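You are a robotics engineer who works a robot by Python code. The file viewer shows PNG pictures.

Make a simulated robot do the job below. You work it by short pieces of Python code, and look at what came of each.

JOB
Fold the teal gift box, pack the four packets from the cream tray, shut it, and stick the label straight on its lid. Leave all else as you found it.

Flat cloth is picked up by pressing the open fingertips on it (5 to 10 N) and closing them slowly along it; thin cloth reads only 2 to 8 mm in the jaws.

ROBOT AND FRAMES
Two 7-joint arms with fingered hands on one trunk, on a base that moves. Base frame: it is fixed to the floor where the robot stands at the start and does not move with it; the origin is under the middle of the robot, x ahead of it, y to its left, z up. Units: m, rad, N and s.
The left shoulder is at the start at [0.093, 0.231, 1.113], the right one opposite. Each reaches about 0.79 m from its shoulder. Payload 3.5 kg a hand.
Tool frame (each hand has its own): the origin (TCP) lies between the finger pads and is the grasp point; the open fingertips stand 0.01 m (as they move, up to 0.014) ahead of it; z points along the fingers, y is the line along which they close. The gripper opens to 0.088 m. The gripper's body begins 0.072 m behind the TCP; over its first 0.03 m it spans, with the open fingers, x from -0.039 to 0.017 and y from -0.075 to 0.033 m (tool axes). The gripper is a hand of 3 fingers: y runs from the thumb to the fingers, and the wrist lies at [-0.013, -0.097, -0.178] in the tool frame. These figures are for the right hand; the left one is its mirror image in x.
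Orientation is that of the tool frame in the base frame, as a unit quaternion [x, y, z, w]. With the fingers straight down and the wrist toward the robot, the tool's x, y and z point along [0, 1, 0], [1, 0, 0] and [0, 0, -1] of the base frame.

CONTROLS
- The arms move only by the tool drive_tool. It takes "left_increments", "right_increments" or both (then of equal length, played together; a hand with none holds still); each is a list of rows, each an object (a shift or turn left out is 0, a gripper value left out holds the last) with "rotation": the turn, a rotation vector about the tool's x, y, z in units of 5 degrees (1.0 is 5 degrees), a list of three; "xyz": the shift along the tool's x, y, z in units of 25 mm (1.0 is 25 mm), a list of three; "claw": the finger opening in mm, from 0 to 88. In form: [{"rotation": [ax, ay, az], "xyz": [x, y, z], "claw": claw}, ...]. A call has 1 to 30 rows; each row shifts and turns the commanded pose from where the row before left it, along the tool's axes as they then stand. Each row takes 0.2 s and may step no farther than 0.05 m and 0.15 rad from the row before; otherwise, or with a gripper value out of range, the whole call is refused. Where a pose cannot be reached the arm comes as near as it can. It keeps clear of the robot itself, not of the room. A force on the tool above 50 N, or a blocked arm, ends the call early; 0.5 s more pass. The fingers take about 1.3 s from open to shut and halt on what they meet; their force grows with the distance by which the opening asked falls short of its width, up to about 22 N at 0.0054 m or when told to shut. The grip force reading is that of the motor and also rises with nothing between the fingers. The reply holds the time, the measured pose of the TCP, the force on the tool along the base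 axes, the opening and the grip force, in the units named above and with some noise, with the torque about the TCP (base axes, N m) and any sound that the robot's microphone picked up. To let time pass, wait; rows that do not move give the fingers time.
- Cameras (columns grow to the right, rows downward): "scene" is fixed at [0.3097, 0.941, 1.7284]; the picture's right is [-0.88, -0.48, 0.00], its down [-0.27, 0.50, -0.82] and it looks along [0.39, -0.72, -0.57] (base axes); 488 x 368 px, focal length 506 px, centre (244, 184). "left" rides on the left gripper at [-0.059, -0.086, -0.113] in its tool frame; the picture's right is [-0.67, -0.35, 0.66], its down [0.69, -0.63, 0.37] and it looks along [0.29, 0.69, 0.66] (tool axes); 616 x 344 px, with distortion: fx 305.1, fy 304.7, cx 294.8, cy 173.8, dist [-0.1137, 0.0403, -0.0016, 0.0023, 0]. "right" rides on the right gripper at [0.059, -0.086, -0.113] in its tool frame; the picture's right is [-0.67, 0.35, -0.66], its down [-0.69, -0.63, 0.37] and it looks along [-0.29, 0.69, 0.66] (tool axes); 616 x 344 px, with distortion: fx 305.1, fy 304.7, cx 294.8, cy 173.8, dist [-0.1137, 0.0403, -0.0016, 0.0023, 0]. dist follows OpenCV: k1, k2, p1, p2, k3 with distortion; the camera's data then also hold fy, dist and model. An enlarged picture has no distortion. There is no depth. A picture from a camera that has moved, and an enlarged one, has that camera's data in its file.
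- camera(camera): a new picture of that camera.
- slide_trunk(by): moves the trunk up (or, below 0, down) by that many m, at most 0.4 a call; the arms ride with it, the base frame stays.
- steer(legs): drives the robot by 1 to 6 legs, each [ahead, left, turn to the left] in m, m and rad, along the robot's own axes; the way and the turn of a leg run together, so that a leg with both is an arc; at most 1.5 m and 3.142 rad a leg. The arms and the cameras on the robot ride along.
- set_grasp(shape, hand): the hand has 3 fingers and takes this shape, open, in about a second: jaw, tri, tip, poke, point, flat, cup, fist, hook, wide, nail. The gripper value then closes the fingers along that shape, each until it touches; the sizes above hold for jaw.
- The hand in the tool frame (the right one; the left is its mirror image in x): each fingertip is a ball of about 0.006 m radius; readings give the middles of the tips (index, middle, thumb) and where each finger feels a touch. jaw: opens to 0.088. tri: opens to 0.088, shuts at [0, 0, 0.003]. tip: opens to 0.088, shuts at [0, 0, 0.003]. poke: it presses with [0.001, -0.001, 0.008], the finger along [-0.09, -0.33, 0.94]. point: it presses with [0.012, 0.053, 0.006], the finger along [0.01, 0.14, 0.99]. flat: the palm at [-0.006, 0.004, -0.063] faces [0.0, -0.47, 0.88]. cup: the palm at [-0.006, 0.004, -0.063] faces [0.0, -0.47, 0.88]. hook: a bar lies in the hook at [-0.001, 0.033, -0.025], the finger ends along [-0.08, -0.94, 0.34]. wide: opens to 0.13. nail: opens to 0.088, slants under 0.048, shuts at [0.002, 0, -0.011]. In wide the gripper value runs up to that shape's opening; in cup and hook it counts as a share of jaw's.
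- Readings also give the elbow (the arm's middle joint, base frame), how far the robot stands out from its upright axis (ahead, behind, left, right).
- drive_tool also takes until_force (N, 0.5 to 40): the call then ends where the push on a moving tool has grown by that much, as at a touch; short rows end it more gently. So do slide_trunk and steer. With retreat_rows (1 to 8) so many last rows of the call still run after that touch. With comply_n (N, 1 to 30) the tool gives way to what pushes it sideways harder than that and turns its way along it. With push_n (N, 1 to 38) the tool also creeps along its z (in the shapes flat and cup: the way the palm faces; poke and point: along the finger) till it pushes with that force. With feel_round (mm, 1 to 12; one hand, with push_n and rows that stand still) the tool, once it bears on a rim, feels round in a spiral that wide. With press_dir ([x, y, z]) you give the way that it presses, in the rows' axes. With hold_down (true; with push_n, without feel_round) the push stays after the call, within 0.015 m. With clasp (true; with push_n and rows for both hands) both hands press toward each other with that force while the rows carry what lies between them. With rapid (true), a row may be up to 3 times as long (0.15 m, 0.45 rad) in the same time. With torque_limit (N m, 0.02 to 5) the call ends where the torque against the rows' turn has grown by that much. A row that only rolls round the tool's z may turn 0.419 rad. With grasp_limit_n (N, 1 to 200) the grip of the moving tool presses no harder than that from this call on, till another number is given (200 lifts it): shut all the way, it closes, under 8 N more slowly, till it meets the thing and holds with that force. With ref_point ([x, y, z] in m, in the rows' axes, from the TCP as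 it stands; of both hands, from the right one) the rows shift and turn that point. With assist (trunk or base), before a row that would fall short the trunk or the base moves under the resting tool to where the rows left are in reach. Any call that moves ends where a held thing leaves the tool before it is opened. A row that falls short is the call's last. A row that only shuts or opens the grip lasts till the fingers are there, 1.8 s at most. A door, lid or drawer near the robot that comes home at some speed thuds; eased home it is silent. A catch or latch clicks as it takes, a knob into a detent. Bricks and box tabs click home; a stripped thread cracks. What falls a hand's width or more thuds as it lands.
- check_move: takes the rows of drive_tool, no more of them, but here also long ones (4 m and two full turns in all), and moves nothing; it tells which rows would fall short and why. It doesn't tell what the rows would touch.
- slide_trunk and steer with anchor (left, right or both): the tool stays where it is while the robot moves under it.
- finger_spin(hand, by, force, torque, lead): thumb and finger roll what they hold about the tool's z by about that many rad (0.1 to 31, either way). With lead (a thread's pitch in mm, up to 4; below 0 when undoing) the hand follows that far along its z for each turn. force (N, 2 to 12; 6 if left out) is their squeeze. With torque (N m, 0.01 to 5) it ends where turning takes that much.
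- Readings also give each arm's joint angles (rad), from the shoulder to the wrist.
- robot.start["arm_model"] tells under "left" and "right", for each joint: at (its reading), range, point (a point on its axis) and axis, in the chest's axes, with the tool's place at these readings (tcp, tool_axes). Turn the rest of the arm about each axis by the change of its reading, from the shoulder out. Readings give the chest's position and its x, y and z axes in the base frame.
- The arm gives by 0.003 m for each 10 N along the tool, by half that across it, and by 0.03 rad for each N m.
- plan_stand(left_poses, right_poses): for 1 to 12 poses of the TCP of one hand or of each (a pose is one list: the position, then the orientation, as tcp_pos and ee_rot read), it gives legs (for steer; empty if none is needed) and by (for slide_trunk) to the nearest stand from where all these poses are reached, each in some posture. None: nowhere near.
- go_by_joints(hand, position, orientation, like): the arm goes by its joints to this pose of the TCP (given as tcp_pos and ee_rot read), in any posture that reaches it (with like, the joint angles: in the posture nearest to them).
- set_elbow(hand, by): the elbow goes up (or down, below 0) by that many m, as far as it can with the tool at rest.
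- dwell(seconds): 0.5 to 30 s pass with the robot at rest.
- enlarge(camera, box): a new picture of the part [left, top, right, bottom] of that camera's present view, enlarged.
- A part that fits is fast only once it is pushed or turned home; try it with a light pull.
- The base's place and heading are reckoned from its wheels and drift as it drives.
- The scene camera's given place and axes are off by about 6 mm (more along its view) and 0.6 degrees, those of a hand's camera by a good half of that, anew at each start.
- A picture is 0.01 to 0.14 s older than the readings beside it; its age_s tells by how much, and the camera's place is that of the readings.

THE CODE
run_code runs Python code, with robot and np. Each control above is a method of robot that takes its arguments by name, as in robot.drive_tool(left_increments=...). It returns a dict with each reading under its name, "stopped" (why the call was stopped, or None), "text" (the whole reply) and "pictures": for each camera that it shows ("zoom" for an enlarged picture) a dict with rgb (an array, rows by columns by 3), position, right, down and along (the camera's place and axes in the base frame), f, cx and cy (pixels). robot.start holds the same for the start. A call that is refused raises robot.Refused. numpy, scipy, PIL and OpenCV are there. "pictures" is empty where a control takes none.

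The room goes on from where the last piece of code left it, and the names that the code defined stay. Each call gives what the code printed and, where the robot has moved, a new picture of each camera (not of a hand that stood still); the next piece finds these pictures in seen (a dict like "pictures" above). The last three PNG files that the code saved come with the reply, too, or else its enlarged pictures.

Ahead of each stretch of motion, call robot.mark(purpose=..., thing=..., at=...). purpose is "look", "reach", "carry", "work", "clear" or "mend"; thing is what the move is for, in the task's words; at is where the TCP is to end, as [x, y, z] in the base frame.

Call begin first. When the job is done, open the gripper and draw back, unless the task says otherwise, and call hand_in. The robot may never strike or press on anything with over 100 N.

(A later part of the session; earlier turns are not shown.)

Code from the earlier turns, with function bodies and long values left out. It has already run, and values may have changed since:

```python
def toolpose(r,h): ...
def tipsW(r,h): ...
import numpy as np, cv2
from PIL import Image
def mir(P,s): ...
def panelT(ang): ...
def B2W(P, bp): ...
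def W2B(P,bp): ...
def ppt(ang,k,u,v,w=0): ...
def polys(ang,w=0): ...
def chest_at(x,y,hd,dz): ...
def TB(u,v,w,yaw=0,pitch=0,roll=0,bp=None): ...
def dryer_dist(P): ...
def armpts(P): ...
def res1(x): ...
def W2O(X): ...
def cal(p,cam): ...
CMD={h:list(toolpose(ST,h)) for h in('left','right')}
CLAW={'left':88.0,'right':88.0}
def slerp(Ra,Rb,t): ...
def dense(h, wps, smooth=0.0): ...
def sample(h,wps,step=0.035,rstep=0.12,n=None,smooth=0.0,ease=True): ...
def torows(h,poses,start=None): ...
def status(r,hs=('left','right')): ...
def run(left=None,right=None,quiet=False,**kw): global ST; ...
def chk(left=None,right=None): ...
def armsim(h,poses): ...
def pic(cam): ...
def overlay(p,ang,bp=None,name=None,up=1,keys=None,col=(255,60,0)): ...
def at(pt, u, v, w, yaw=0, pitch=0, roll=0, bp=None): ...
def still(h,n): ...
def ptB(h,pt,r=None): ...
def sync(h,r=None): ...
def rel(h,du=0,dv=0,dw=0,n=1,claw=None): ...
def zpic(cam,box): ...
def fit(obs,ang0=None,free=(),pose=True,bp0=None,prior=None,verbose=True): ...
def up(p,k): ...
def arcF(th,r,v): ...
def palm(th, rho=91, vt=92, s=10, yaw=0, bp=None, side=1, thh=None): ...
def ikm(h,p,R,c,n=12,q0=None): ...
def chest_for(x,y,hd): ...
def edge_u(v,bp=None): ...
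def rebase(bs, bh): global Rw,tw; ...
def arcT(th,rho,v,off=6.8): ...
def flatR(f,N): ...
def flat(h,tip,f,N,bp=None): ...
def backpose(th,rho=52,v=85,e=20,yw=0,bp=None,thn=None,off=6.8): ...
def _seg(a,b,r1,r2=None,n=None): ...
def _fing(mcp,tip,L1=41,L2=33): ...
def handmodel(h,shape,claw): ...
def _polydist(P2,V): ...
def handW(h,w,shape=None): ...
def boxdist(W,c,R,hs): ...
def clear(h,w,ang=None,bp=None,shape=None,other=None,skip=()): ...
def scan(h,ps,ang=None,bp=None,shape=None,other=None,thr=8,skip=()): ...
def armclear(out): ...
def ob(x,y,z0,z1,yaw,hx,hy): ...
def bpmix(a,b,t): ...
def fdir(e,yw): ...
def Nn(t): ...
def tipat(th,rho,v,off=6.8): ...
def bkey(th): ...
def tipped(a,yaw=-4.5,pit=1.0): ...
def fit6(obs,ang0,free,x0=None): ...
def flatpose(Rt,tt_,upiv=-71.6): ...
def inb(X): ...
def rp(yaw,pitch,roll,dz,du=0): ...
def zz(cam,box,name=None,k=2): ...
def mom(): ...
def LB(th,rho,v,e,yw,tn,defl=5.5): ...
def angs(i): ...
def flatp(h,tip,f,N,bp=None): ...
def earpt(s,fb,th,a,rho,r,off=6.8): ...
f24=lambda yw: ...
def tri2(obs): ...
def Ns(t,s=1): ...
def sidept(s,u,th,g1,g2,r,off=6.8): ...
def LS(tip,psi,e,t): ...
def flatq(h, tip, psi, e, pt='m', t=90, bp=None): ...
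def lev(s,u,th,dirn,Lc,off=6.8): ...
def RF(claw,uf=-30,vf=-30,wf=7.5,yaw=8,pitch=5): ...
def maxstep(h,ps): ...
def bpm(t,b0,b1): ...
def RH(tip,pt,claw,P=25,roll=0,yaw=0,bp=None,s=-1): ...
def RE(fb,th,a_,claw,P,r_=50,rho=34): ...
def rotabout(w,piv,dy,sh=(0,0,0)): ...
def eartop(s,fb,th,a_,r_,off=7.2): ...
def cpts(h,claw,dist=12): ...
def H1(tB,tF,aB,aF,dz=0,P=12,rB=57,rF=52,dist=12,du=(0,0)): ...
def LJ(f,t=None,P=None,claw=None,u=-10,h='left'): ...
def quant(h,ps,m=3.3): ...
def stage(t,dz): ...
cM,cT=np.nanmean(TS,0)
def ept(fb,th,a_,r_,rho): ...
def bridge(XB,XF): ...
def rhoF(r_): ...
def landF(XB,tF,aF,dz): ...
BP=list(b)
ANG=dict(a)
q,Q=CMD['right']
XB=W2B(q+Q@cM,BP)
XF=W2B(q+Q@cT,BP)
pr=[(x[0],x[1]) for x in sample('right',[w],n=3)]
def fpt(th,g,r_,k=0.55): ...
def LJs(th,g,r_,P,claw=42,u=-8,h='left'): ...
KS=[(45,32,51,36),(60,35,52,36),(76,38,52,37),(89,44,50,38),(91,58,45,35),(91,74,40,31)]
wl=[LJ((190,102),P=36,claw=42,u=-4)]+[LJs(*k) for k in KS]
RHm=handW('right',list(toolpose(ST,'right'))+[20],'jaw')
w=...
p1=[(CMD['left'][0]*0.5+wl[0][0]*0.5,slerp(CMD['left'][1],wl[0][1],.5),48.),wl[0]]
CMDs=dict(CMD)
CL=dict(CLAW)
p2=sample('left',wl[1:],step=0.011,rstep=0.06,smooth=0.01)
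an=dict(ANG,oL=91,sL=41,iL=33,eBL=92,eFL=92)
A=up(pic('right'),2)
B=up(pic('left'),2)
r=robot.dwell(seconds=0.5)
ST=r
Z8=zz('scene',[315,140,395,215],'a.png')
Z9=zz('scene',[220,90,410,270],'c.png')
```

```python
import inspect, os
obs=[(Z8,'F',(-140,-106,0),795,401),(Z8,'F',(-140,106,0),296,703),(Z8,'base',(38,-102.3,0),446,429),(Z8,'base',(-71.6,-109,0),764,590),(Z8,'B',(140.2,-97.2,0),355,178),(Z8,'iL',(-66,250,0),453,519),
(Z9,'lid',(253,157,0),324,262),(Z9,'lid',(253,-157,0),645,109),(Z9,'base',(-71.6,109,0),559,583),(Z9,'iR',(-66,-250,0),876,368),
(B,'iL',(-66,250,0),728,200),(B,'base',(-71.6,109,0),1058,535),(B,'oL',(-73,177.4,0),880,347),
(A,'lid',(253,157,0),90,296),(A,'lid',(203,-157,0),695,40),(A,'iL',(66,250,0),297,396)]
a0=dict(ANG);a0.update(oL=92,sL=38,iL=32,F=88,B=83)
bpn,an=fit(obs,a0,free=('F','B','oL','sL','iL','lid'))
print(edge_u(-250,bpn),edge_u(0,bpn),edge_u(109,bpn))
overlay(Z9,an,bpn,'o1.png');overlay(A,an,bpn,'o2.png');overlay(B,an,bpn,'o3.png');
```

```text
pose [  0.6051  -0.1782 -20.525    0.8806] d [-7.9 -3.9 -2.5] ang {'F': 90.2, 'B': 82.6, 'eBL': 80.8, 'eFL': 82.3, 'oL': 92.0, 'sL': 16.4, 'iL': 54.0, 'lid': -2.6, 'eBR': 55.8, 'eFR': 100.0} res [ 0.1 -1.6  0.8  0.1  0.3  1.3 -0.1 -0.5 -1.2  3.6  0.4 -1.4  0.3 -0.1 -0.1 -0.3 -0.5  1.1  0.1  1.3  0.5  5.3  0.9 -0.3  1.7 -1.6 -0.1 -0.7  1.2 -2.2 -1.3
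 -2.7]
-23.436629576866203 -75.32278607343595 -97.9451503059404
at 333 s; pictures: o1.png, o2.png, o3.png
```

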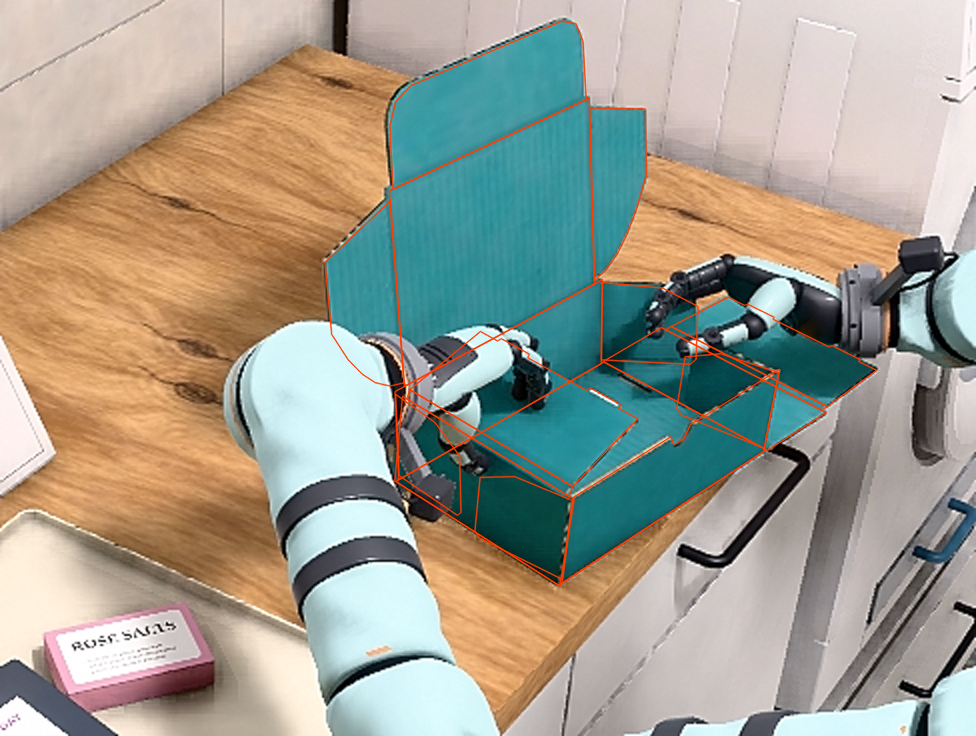

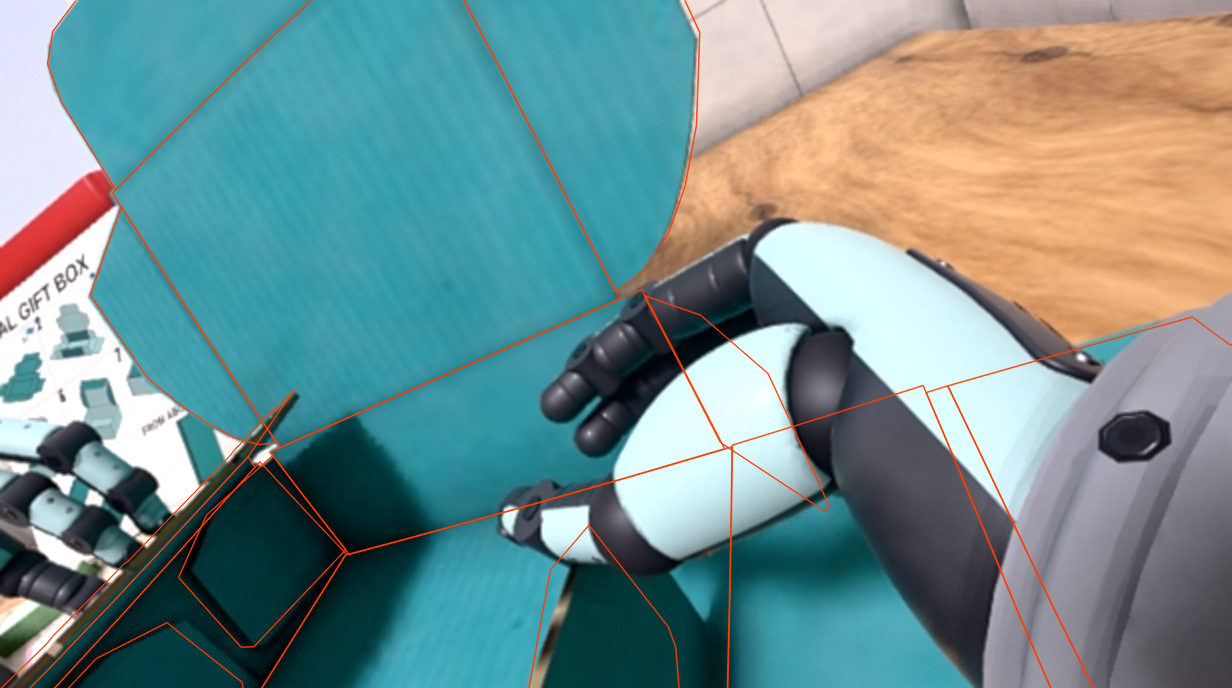

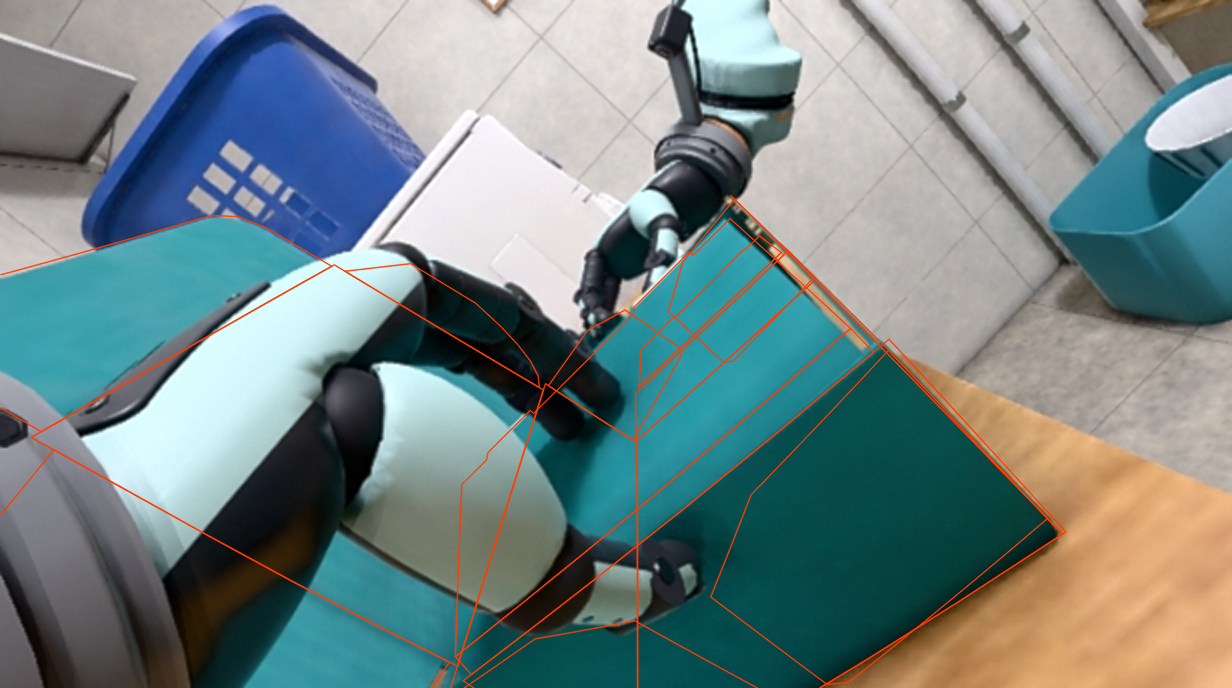

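```python
BPold=list(BP);BP=[float(x) for x in bpn];ANG.update({k:float(v) for k,v in an.items()})
status(ST)
def keyang(th,g,k=0.4):
    a=dict(ANG);a.update(oL=th,sL=k*g,iL=(1-k)*g,eBL=88,eFL=88,B=85,F=89);return a
for f,P,cl,g in [((66,75),22,42,95),((63,56),10,42,120),((63.8,34.6),-11,42,140),((80,24),-8,22,160),((95.3,22),-3,8,180),((95.3,16),-3,8,180),((95.3,16),8,8,180),((95.3,16),-12,8,180)]:
    w=LJ(f,P=P,claw=cl,u=-5)
    T=W2B(w[0]+w[1]@np.array([0,-0.0065-cl/2000,0.002]),BP)
    print(f,P,'tcp',W2B(w[0],BP).round(1),'thumb',T.round(1));scan('left',[w],keyang(90,g,0.4 if g<170 else 0.5),thr=10,skip=('counter',))
```

```text
> left_mean force: [0.43, -0.22, 3.14]
  > left_touch: [-, [0.0073, 0.0258, 0.0101], -]
  > right_mean force: [0.19, 0.13, 0.18]
L t333.3 tcp [-5.  96.1 81.2] dcmd [ 0.9 -0.7  2.5] drot [-0.2  0.2 -0.1] F [0.5 0.4 2.8] w 0.0417 g 0.0 elb [0.5  0.28 1.  ] q [ 1.   0.5 -0.5  1.3  2.2 -1.4 -0.7]
   tips [[-9.3, 70.5, 92.5], [5.1, 72.8, 92.7], [-5.7, 118.7, 63.8]]
R t333.3 tcp [  6.9 -91.4  67. ] dcmd [-0.2  0.3  0.9] drot [-0.1  0.1  0.1] F [-0.7  0.3  0.5] w 0.0178 g 0.0 elb [ 0.2  -0.48  1.13] q [ 1.1  1.3 -1.6  1.9  1.8  0.6  0.7]
   tips [[23.6, -90.5, 72.7], [21.7, -93.9, 58.7], [-8.8, -85.0, 64.6]]
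(66, 75) 22 tcp [-5.  92.  67.2] thumb [ -5.  116.7  55. ]
left near: middle-iL -3@0, index-iL -2@0, thumb-oL 1@0, thumb-eFL 2@0, thumb-sL 6@0, thumb-eBL 10@0
(63, 56) 10 tcp [-5.  90.  53.8] thumb [ -5.  116.8  47. ]
left near: middle-iL -1@0, index-iL -1@0, thumb-oL 1@0, thumb-eFL 2@0, thumb-sL 6@0, thumb-eBL 9@0
(63.8, 34.6) -11 tcp [-5.  89.8 42.2] thumb [ -5.  117.2  45.5]
left near: thumb-sL -2@0, thumb-oL -2@0, middle-iL -1@0, index-iL -1@0, thumb-eFL 2@0, thumb-iL 3@0, thumb-eBL 9@0
(80, 24) -8 tcp [-5.  96.5 28.8] thumb [ -5.  114.1  29.3]
left near: middle-iL -2@0, thumb-oL -2@0, index-iL -1@0, thumb-eFL -1@0, thumb-sL 1@0, thenar-sL 6@0, thenar-oL 6@0, thumb-eBL 6@0, thenar-iL 7@0, thumb-iL 7@0
(95.3, 22) -3 tcp [ -5.  105.2  25. ] thumb [ -5.  115.7  23.6]
left near: thumb-oL -0@0, middle-iL 0@0, index-iL 0@0, thumb-eFL 1@0, index-eFL 6@0, middle-eBL 6@0, thumb-eBL 7@0, thumb-iL 7@0, middle-oL 7@0, index-oL 7@0, middle-eFL 9@0, thenar-sL 10@0, thenar-oL 10@0
(95.3, 16) -3 tcp [ -5.  105.2  19. ] thumb [ -5.  115.7  17.6]
left near: thumb-oL -0@0, middle-iL 0@0, index-iL 0@0, thumb-eFL 1@0, index-eFL 6@0, middle-eBL 6@0, thumb-eBL 6@0, thumb-iL 7@0, middle-oL 7@0, index-oL 7@0, thenar-sL 7@0, thenar-oL 7@0, middle-eFL 9@0, middle-base 9@0, index-base 9@0
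(95.3, 16) 8 tcp [ -5.  105.6  17.1] thumb [ -5.  115.7  13.6]
left near: thumb-oL -0@0, index-iL 0@0, middle-iL 0@0, thumb-eFL 1@0, index-eFL 6@0, thumb-eBL 6@0, middle-eBL 6@0, thumb-iL 7@0, index-oL 7@0, middle-oL 7@0, index-sL 8@0, thumb-base 8@0, middle-eFL 9@0, middle-base 9@0, palm-sL 9@0, palm-iL 9@0, middle-sL 9@0, index-base 9@0
(95.3, 16) -12 tcp [ -5.  104.6  20.5] thumb [ -5.  115.2  20.8]
left near: thumb-oL -1@0, middle-iL -0@0, index-iL 0@0, thumb-eFL 0@0, thenar-sL 1@0, thenar-oL 1@0, thumb-sL 4@0, index-eFL 6@0, middle-eBL 6@0, thumb-eBL 6@0, thumb-iL 6@0, thenar-iL 7@0, middle-oL 7@0, index-oL 7@0, middle-eFL 8@0, middle-base 9@0, index-base 9@0
at 333 s; pictures: none, as the robot has not moved
```

```python
wp=[LJ((68,84),P=27,claw=42,u=-5),LJ((66,74.5),P=22,claw=42,u=-5),LJ((63.3,56),P=10,claw=42,u=-5),LJ((63,44),P=1,claw=42,u=-5),LJ((64,34),P=-8,claw=42,u=-5)]
ps=sample('left',wp,step=0.005,rstep=0.06,smooth=0.004)
print(len(ps),maxstep('left',ps));out=armsim('left',ps);armclear(out)
scan('left',ps,None,other=handW('right',[*CMD['right'],CLAW['right']]),thr=25)
robot.mark(purpose='work',thing='left side wall of the teal gift box',at=ps[-1][0].tolist())
r=run(left=ps+[ps[-1]]*2,until_force=14)
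Z8=zz('scene',[315,140,395,215],'z8.png');A=up(pic('right'),2);Image.fromarray(A['rgb']).save('a.png');B=up(pic('left'),2);Image.fromarray(B['rgb']).save('b.png')
```

```text
13 (np.float64(0.00468135731574272), np.float64(0.05738632084951416))
left max err 0.000 end q [ 1.3  0.5 -0.8  1.2  2.  -1.7 -0.3] elbow [0.53 0.22 1.07] dryer 0.620
  arm clearance {}
left near: none
  > left_mean force: [0.09, 0.04, 2.26]
  > left_touch: [-, [0.0118, 0.0262, 0.01], [0.0009, -0.0224, 0.0013]]
  > right_mean force: [-0.21, -0.34, 0.58]
  > left joints allow a turn about the tool's z of: [0.698, -2.443]
L t336.8 tcp [-4.6 87.7 42. ] dcmd [ 0.4 -2.7  1.7] drot [ 0.1  0.2 -0.1] F [ 1.  -0.1  1.9] w 0.042 g 0.0 elb [0.53 0.22 1.07] q [ 1.3  0.5 -0.9  1.2  2.  -1.7 -0.3]
   tips [[-10.1, 60.9, 34.7], [5.2, 61.2, 34.5], [-4.2, 116.3, 42.8]]
at 337 s; pictures: scene, left, z8.png, a.png, b.png
```

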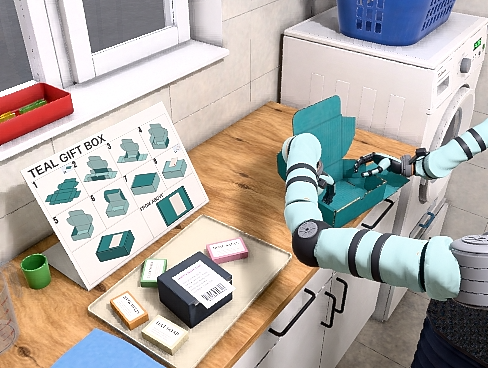

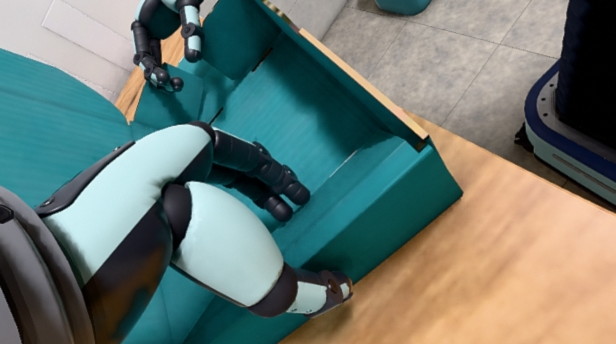

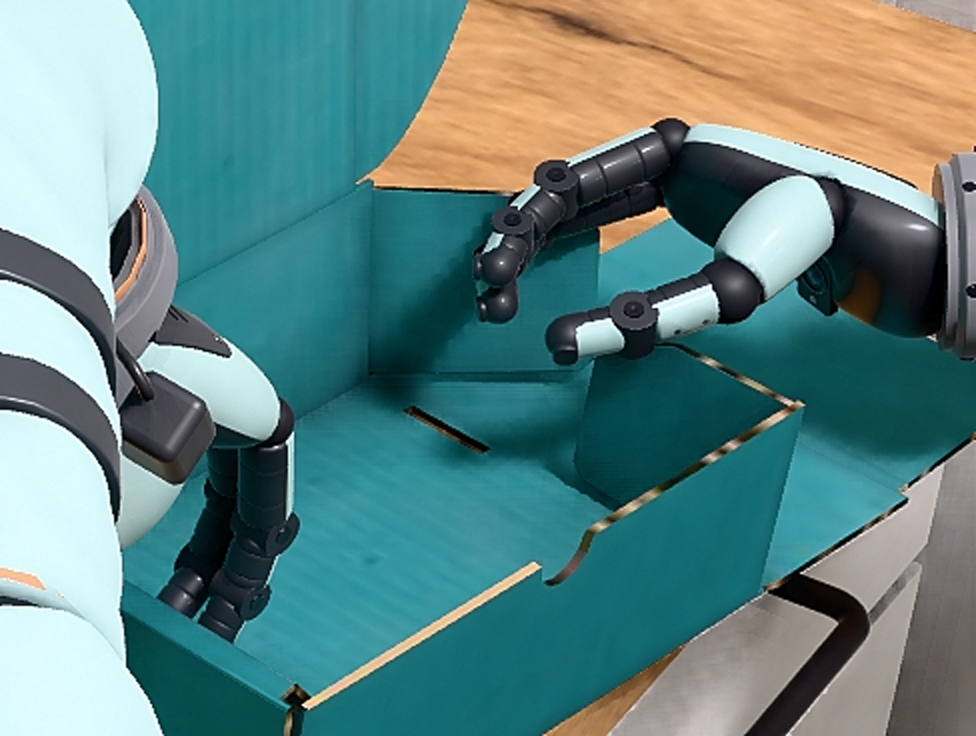

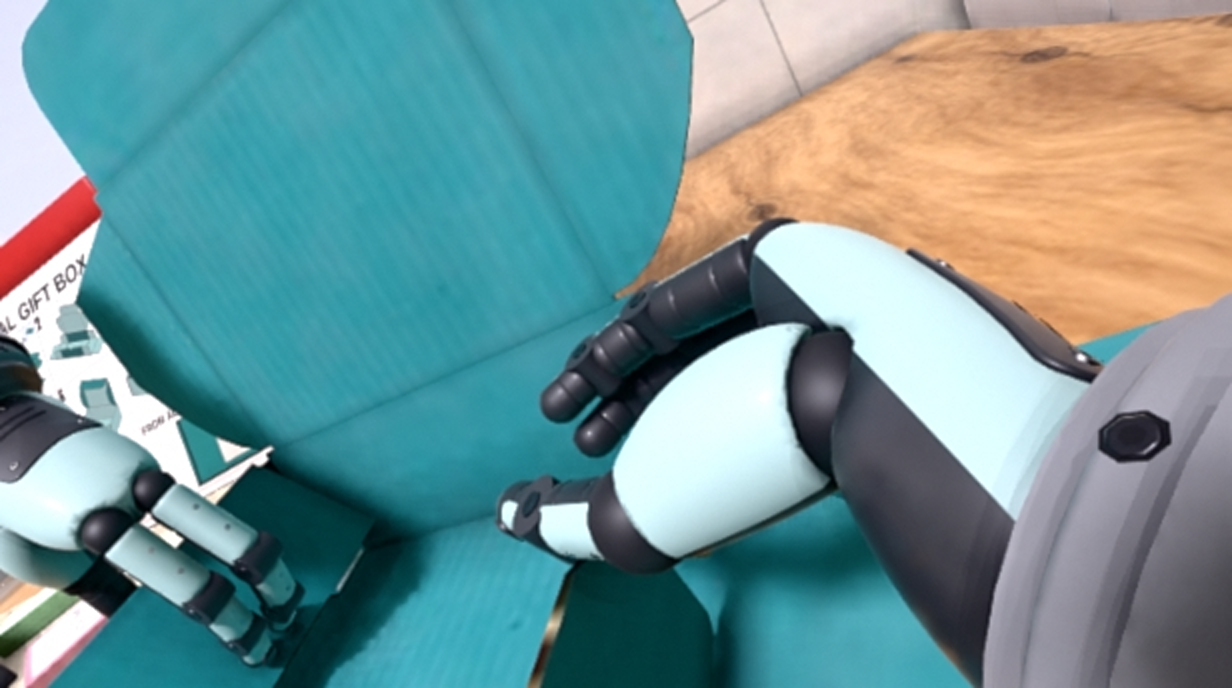

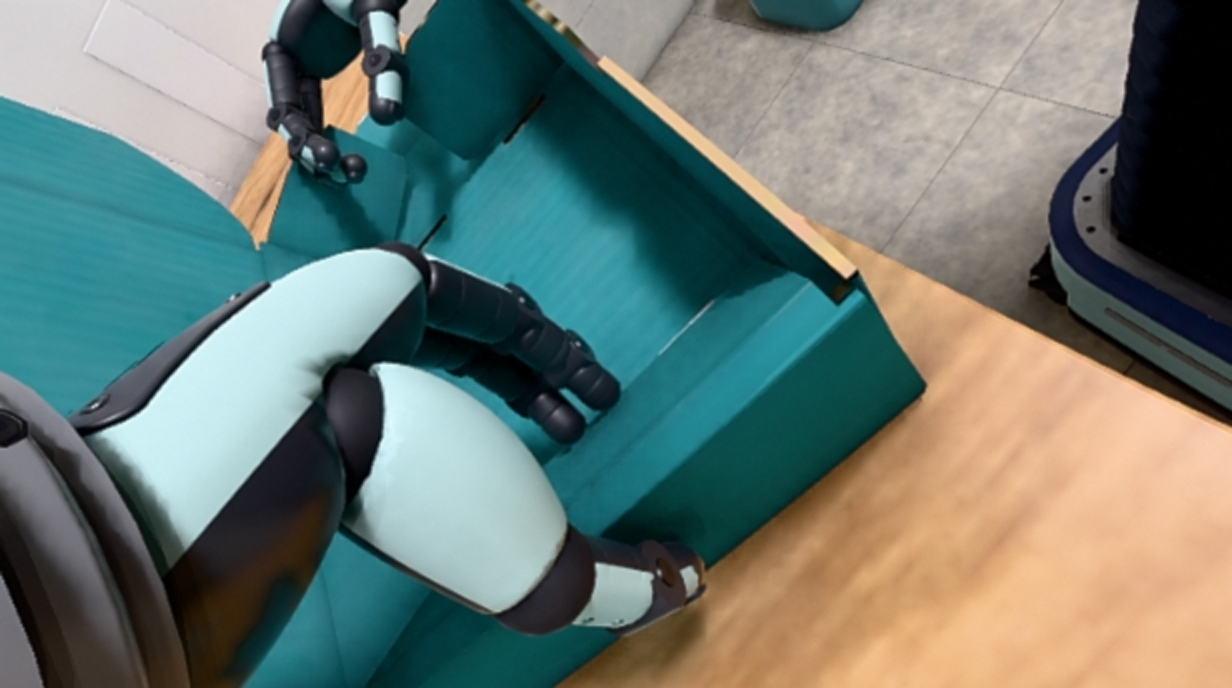

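```python
obs=[(Z8,'F',(-140,-106,0),801,403),(Z8,'F',(-140,106,0),304,708),(Z8,'base',(38,-102.3,0),446,429),(Z8,'base',(-71.6,-109,0),768,590),(Z8,'B',(140.2,-97.2,0),362,181),
(B,'base',(-71.6,109,0),926,385),(B,'F',(-140,106,0),855,272),(B,'iL',(-26,253,0),660,353),(B,'iL',(-50,253,0),715,300),
(A,'lid',(253,157,0),78,299),(A,'lid',(203,-157,0),692,38),(A,'iL',(66,250,0),375,523),(A,'iL',(26,253,0),338,590)]
a0=dict(ANG);a0.update(oL=90,sL=60,iL=80,F=90,B=83)
bpn,an=fit(obs,a0,free=('F','B','oL','sL','iL','lid'))
overlay(Z8,an,bpn,'o1.png');overlay(A,an,bpn,'o2.png');overlay(B,an,bpn,'o3.png');
```

```text
pose [  0.6044  -0.1782 -20.2917   0.8806] d [-0.7 -0.   0.2] ang {'F': 88.7, 'B': 84.5, 'eBL': 80.8, 'eFL': 82.3, 'oL': 85.4, 'sL': 143.9, 'iL': -9.5, 'lid': -3.2, 'eBR': 55.8, 'eFR': 100.0} res [ 0.4 -1.5  1.3 -0.1  0.6  1.3 -0.8 -0.6 -1.3  3.5  0.1  0.8 -0.   0.9  0.1  0.5  1.2 -0.9 -0.   0.   1.2 -1.7  0.1 -1.7  0.3  0.5]
at 337 s; pictures: o1.png, o2.png, o3.png
```

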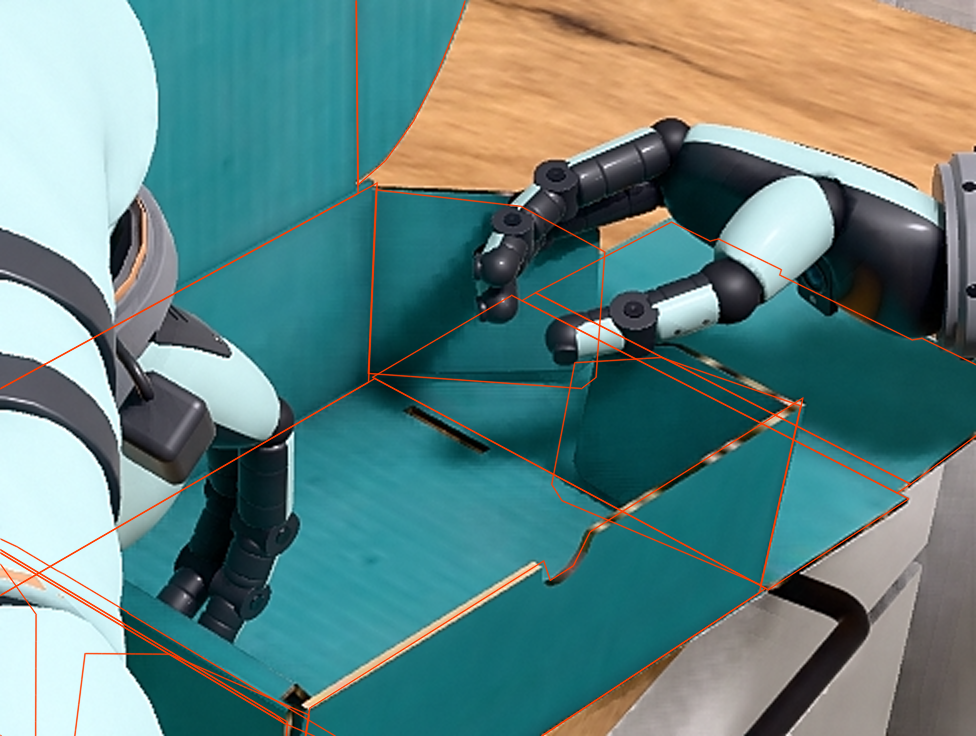

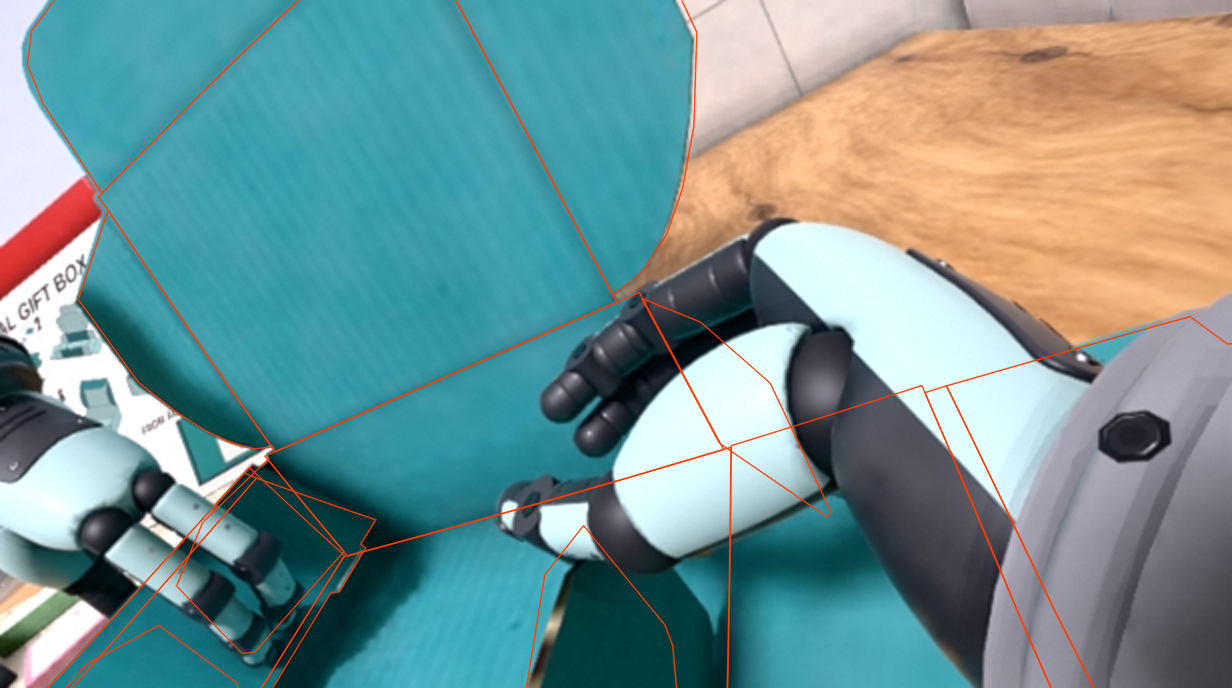

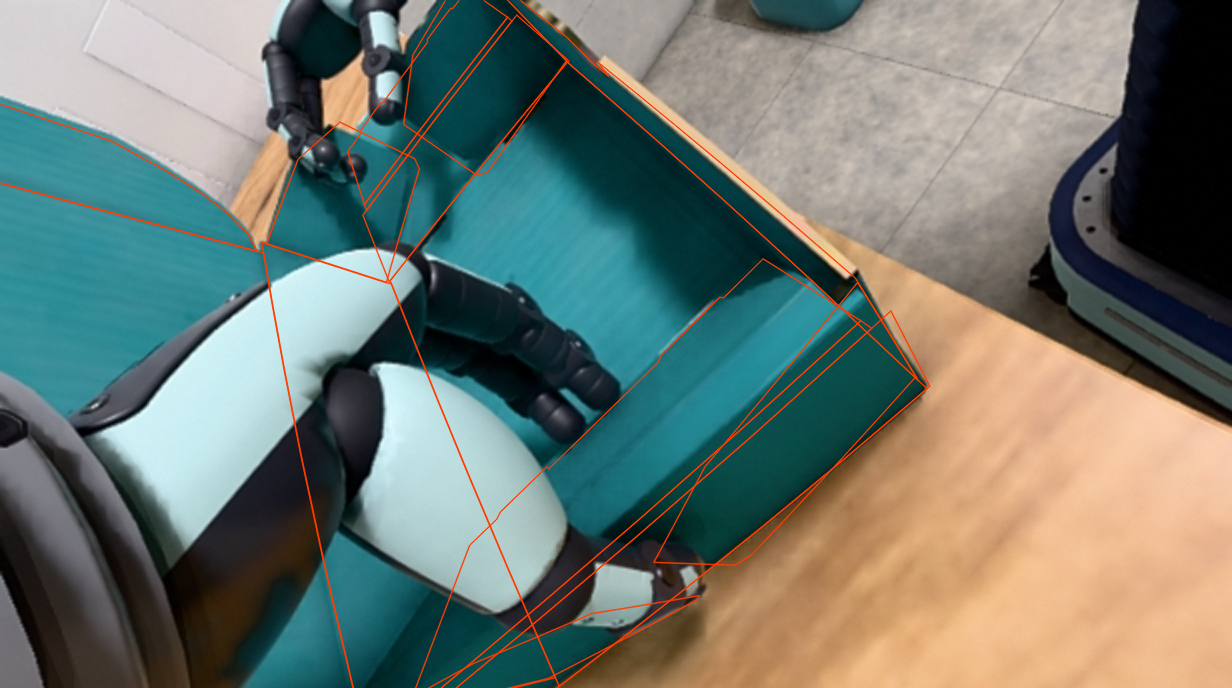

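```python
BP=[float(x) for x in bpn]
ps=[]
N=7
for i in range(1,N+1):
    t=i/N;cl=42-(42-8.4)*t;P=-8+6*t
    fv=115.8+1.5*(1-t)-(cl+12.4)*np.cos(np.radians(P));fw=34-8*t
    ps.append(LJ((fv,fw),P=P,claw=cl,u=-4))
ps.append((ps[-1][0],ps[-1][1],0.0));ps+= [ps[-1]]*2
print([W2B(w[0],BP).round(1).tolist()+[round(w[2],1)] for w in ps]);print(W2B(CMD['left'][0],BP))
robot.mark(purpose='work',thing='left inner wall of the teal gift box',at=ps[-1][0].tolist())
r=run(left=ps,grasp_limit_n=7)
Z8=zz('scene',[315,140,395,215],'z8.png');A=up(pic('right'),2);Image.fromarray(A['rgb']).save('a.png');B=up(pic('left'),2);Image.fromarray(B['rgb']).save('b.png')
```

```text
[[-4.0, 92.0, 38.4, 37.2], [-4.0, 94.1, 36.6, 32.4], [-4.0, 96.3, 34.9, 27.6], [-4.0, 98.5, 33.3, 22.8], [-4.0, 100.7, 31.8, 18.0], [-4.0, 102.9, 30.3, 13.2], [-4.0, 105.1, 28.9, 8.4], [-4.0, 105.1, 28.9, 0.0], [-4.0, 105.1, 28.9, 0.0], [-4.0, 105.1, 28.9, 0.0]]
[-3.9793 90.6922 40.2333]
  > left_mean force: [-0.2, 0.35, 0.88]
  > left_touch: [[-0.0051, 0.0082, 0.0041], [0.0091, 0.0086, 0.0044], [0.0, -0.0088, 0.0023]]
  > right_mean force: [-0.23, -0.34, 1.61]
  > right_touch: [-, -, [-0.0072, -0.0285, -0.0185]]
  > left joints allow a turn about the tool's z of: [0.873, -2.443]
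L t339.7 tcp [ -4.8 103.4  29.1] dcmd [-0.8 -1.8  0.2] drot [ 0.1 -0.   0. ] F [-0.8  0.8  1. ] w 0.0174 g 7.0 elb [0.53 0.24 1.05] q [ 1.2  0.5 -0.8  1.3  2.  -1.6 -0.4]
   tips [[-9.2, 90.7, 25.5], [5.2, 89.3, 25.6], [-5.0, 117.0, 28.6]]
at 340 s; pictures: scene, left, z8.png, a.png, b.png
```

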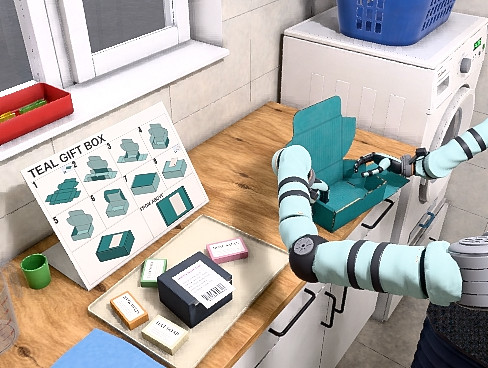

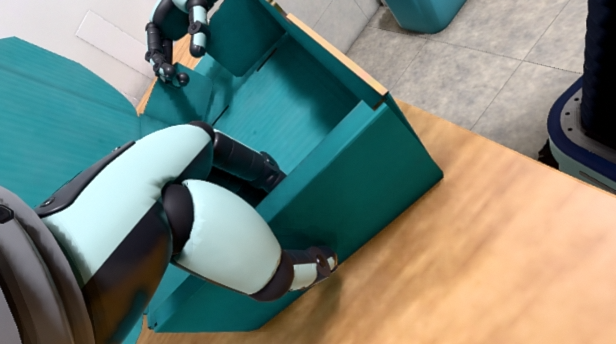

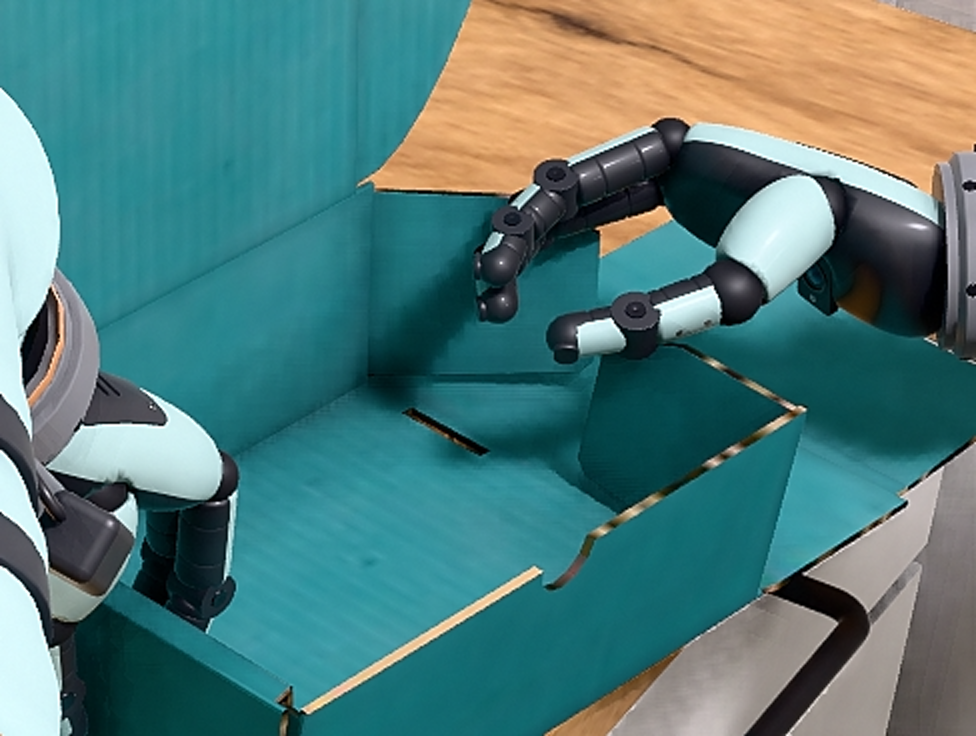

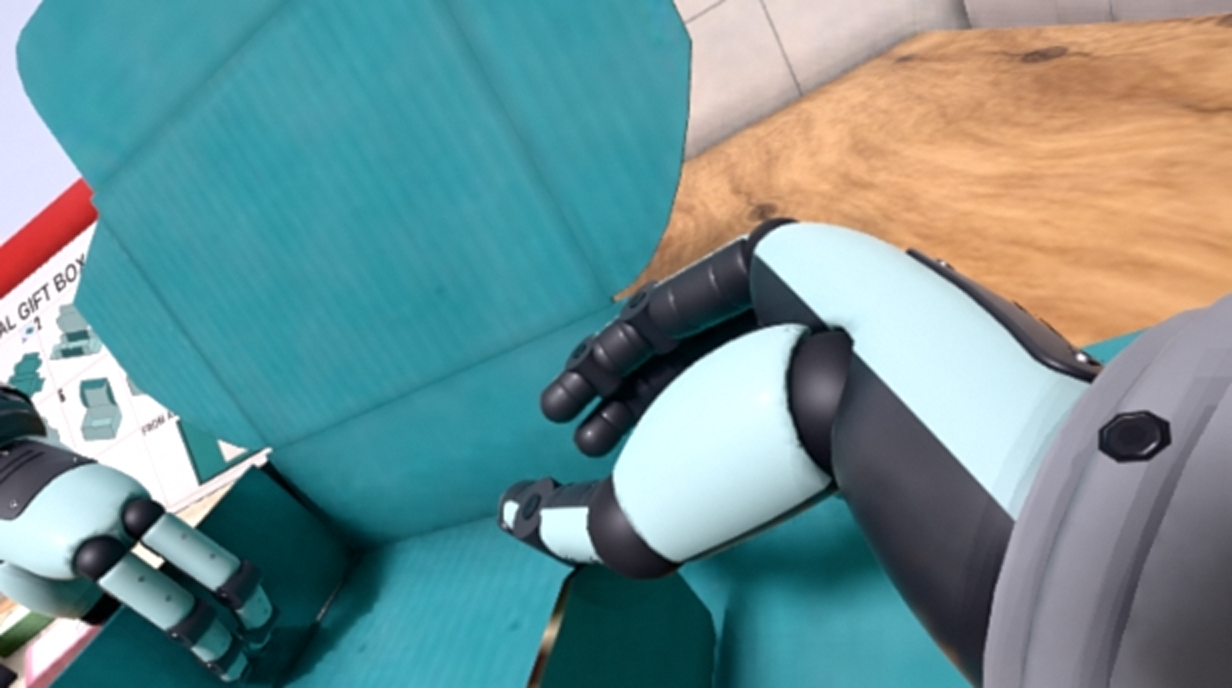

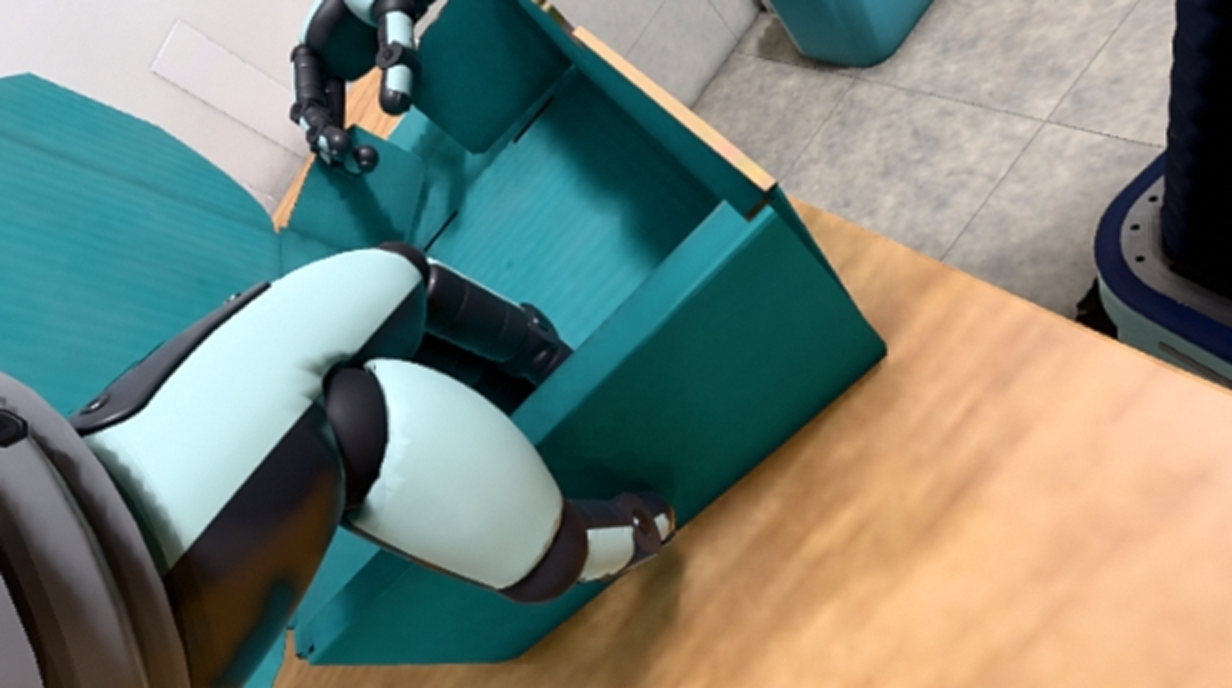

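```python
ps=rel('left',dv=2,n=3,claw=0.0);ps+=[ps[-1]]*3
robot.mark(purpose='work',thing='left inner wall of the teal gift box',at=ps[-1][0].tolist())
r=run(left=ps,grasp_limit_n=22)
Z8=zz('scene',[315,140,395,215],'z8.png');A=zz('right',[60,200,240,344],'a.png');B=up(pic('left'),2);Image.fromarray(B['rgb']).save('b.png')
```

```text
> left_mean force: [0.45, -0.44, -0.11]
  > left_touch: [[-0.0104, 0.0052, 0.0015], [0.0074, 0.005, 0.0011], [-0.0023, -0.0047, 0.0012]]
  > right_mean force: [-0.1, 0.49, 0.5]
  > left joints allow a turn about the tool's z of: [0.873, -2.443]
L t341.6 tcp [ -3.8 106.7  30.1] dcmd [ 0.2 -0.4  1.2] drot [-0.   0.   0.3] F [-0.5 -0.5 -0.5] w 0.0098 g 22.3 elb [0.52 0.24 1.05] q [ 1.2  0.5 -0.8  1.3  2.  -1.6 -0.4]
   tips [[-13.6, 99.1, 27.8], [3.9, 97.9, 27.1], [-5.6, 114.7, 29.4]]
at 342 s; pictures: scene, left, z8.png, a.png, b.png
```

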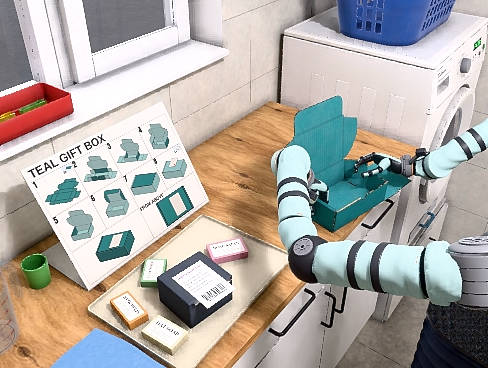

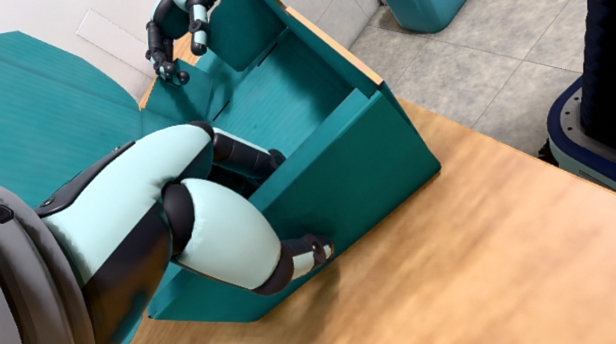

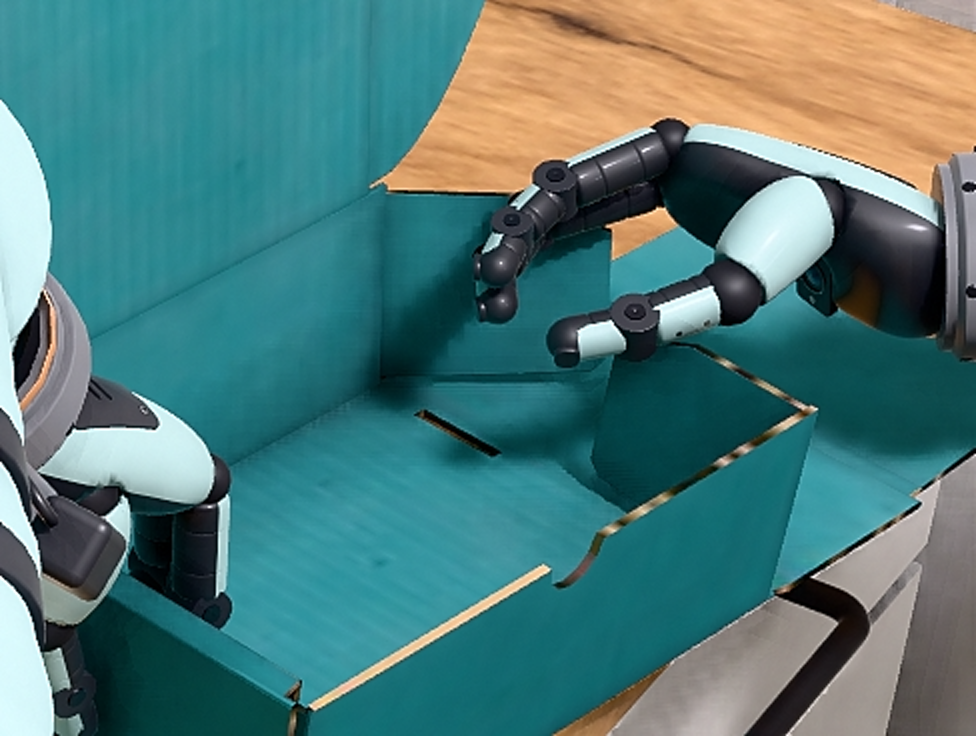

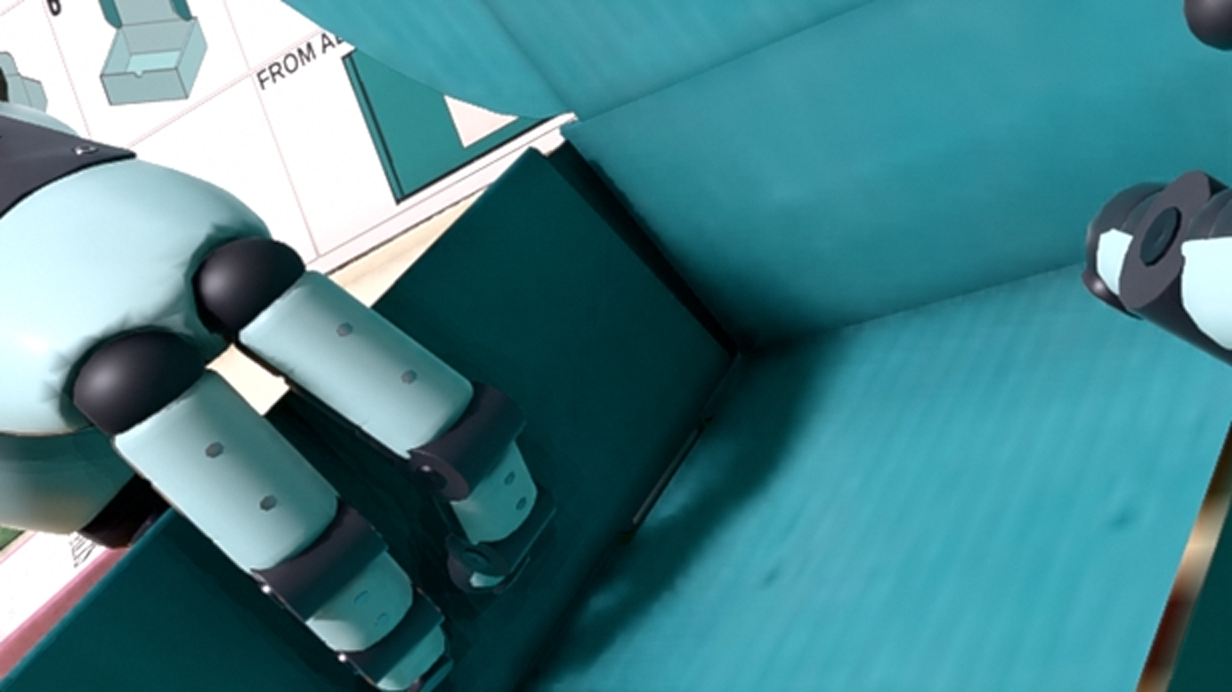

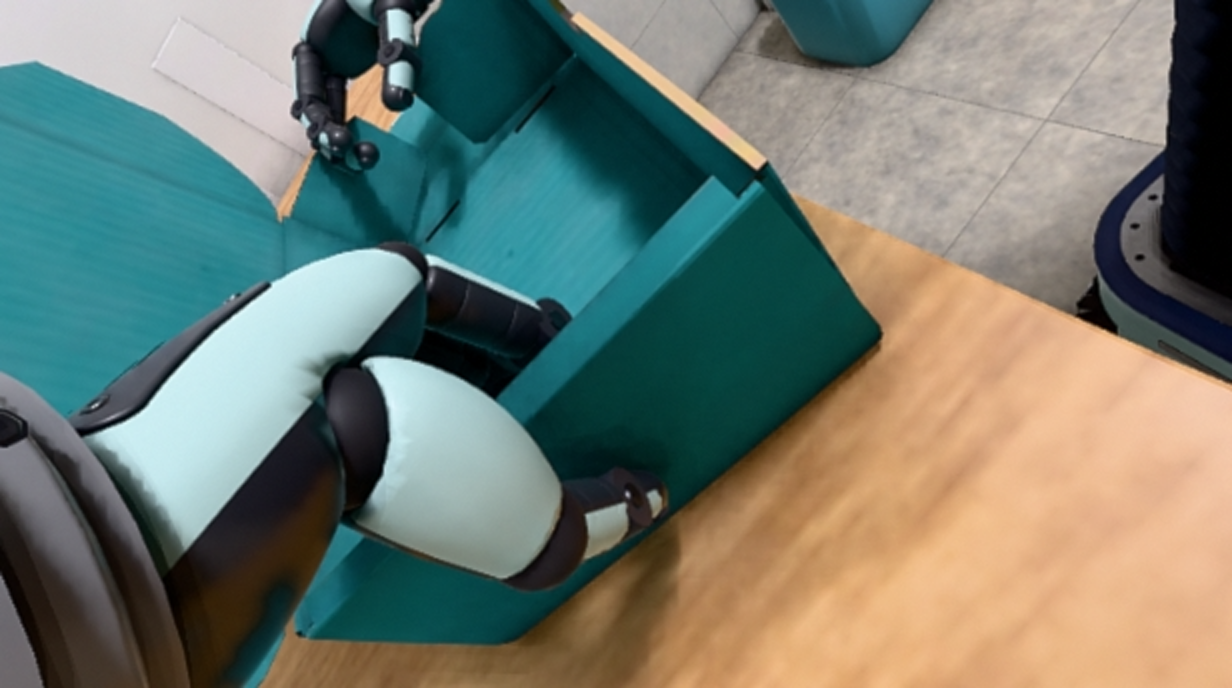

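```python
ps=rel('left',dw=-13,n=7,claw=0.0);ps+=[ps[-1]]*2
robot.mark(purpose='work',thing='left inner wall of the teal gift box, tabs into slots',at=ps[-1][0].tolist())
r=run(left=ps,until_force=34)
Z8=zz('scene',[315,140,395,215],'z8.png');A=zz('right',[60,200,240,344],'a.png');B=up(pic('left'),2);Image.fromarray(B['rgb']).save('b.png')
```

```text
> left_mean force: [-1.28, 2.49, 22.34]
  > left_touch: [[-0.0062, 0.0053, 0.0016], [0.0088, 0.0045, 0.0014], [-0.001, -0.0054, 0.0013]]
  > right_mean force: [-0.31, 0.27, -0.13]
  > left joints allow a turn about the tool's z of: [0.873, -2.443]
L t343.5 tcp [ -5.6 106.7  25.7] dcmd [-1.6 -0.4  9.8] drot [-0.3 -0.2  0. ] F [-1.7  2.3 23.4] w 0.0101 g 21.8 elb [0.52 0.24 1.05] q [ 1.2  0.5 -0.8  1.2  2.  -1.6 -0.4]
   tips [[-11.3, 98.8, 23.5], [2.8, 97.3, 24.1], [-6.1, 114.3, 26.0]]
at 344 s; pictures: scene, left, z8.png, a.png, b.png
```

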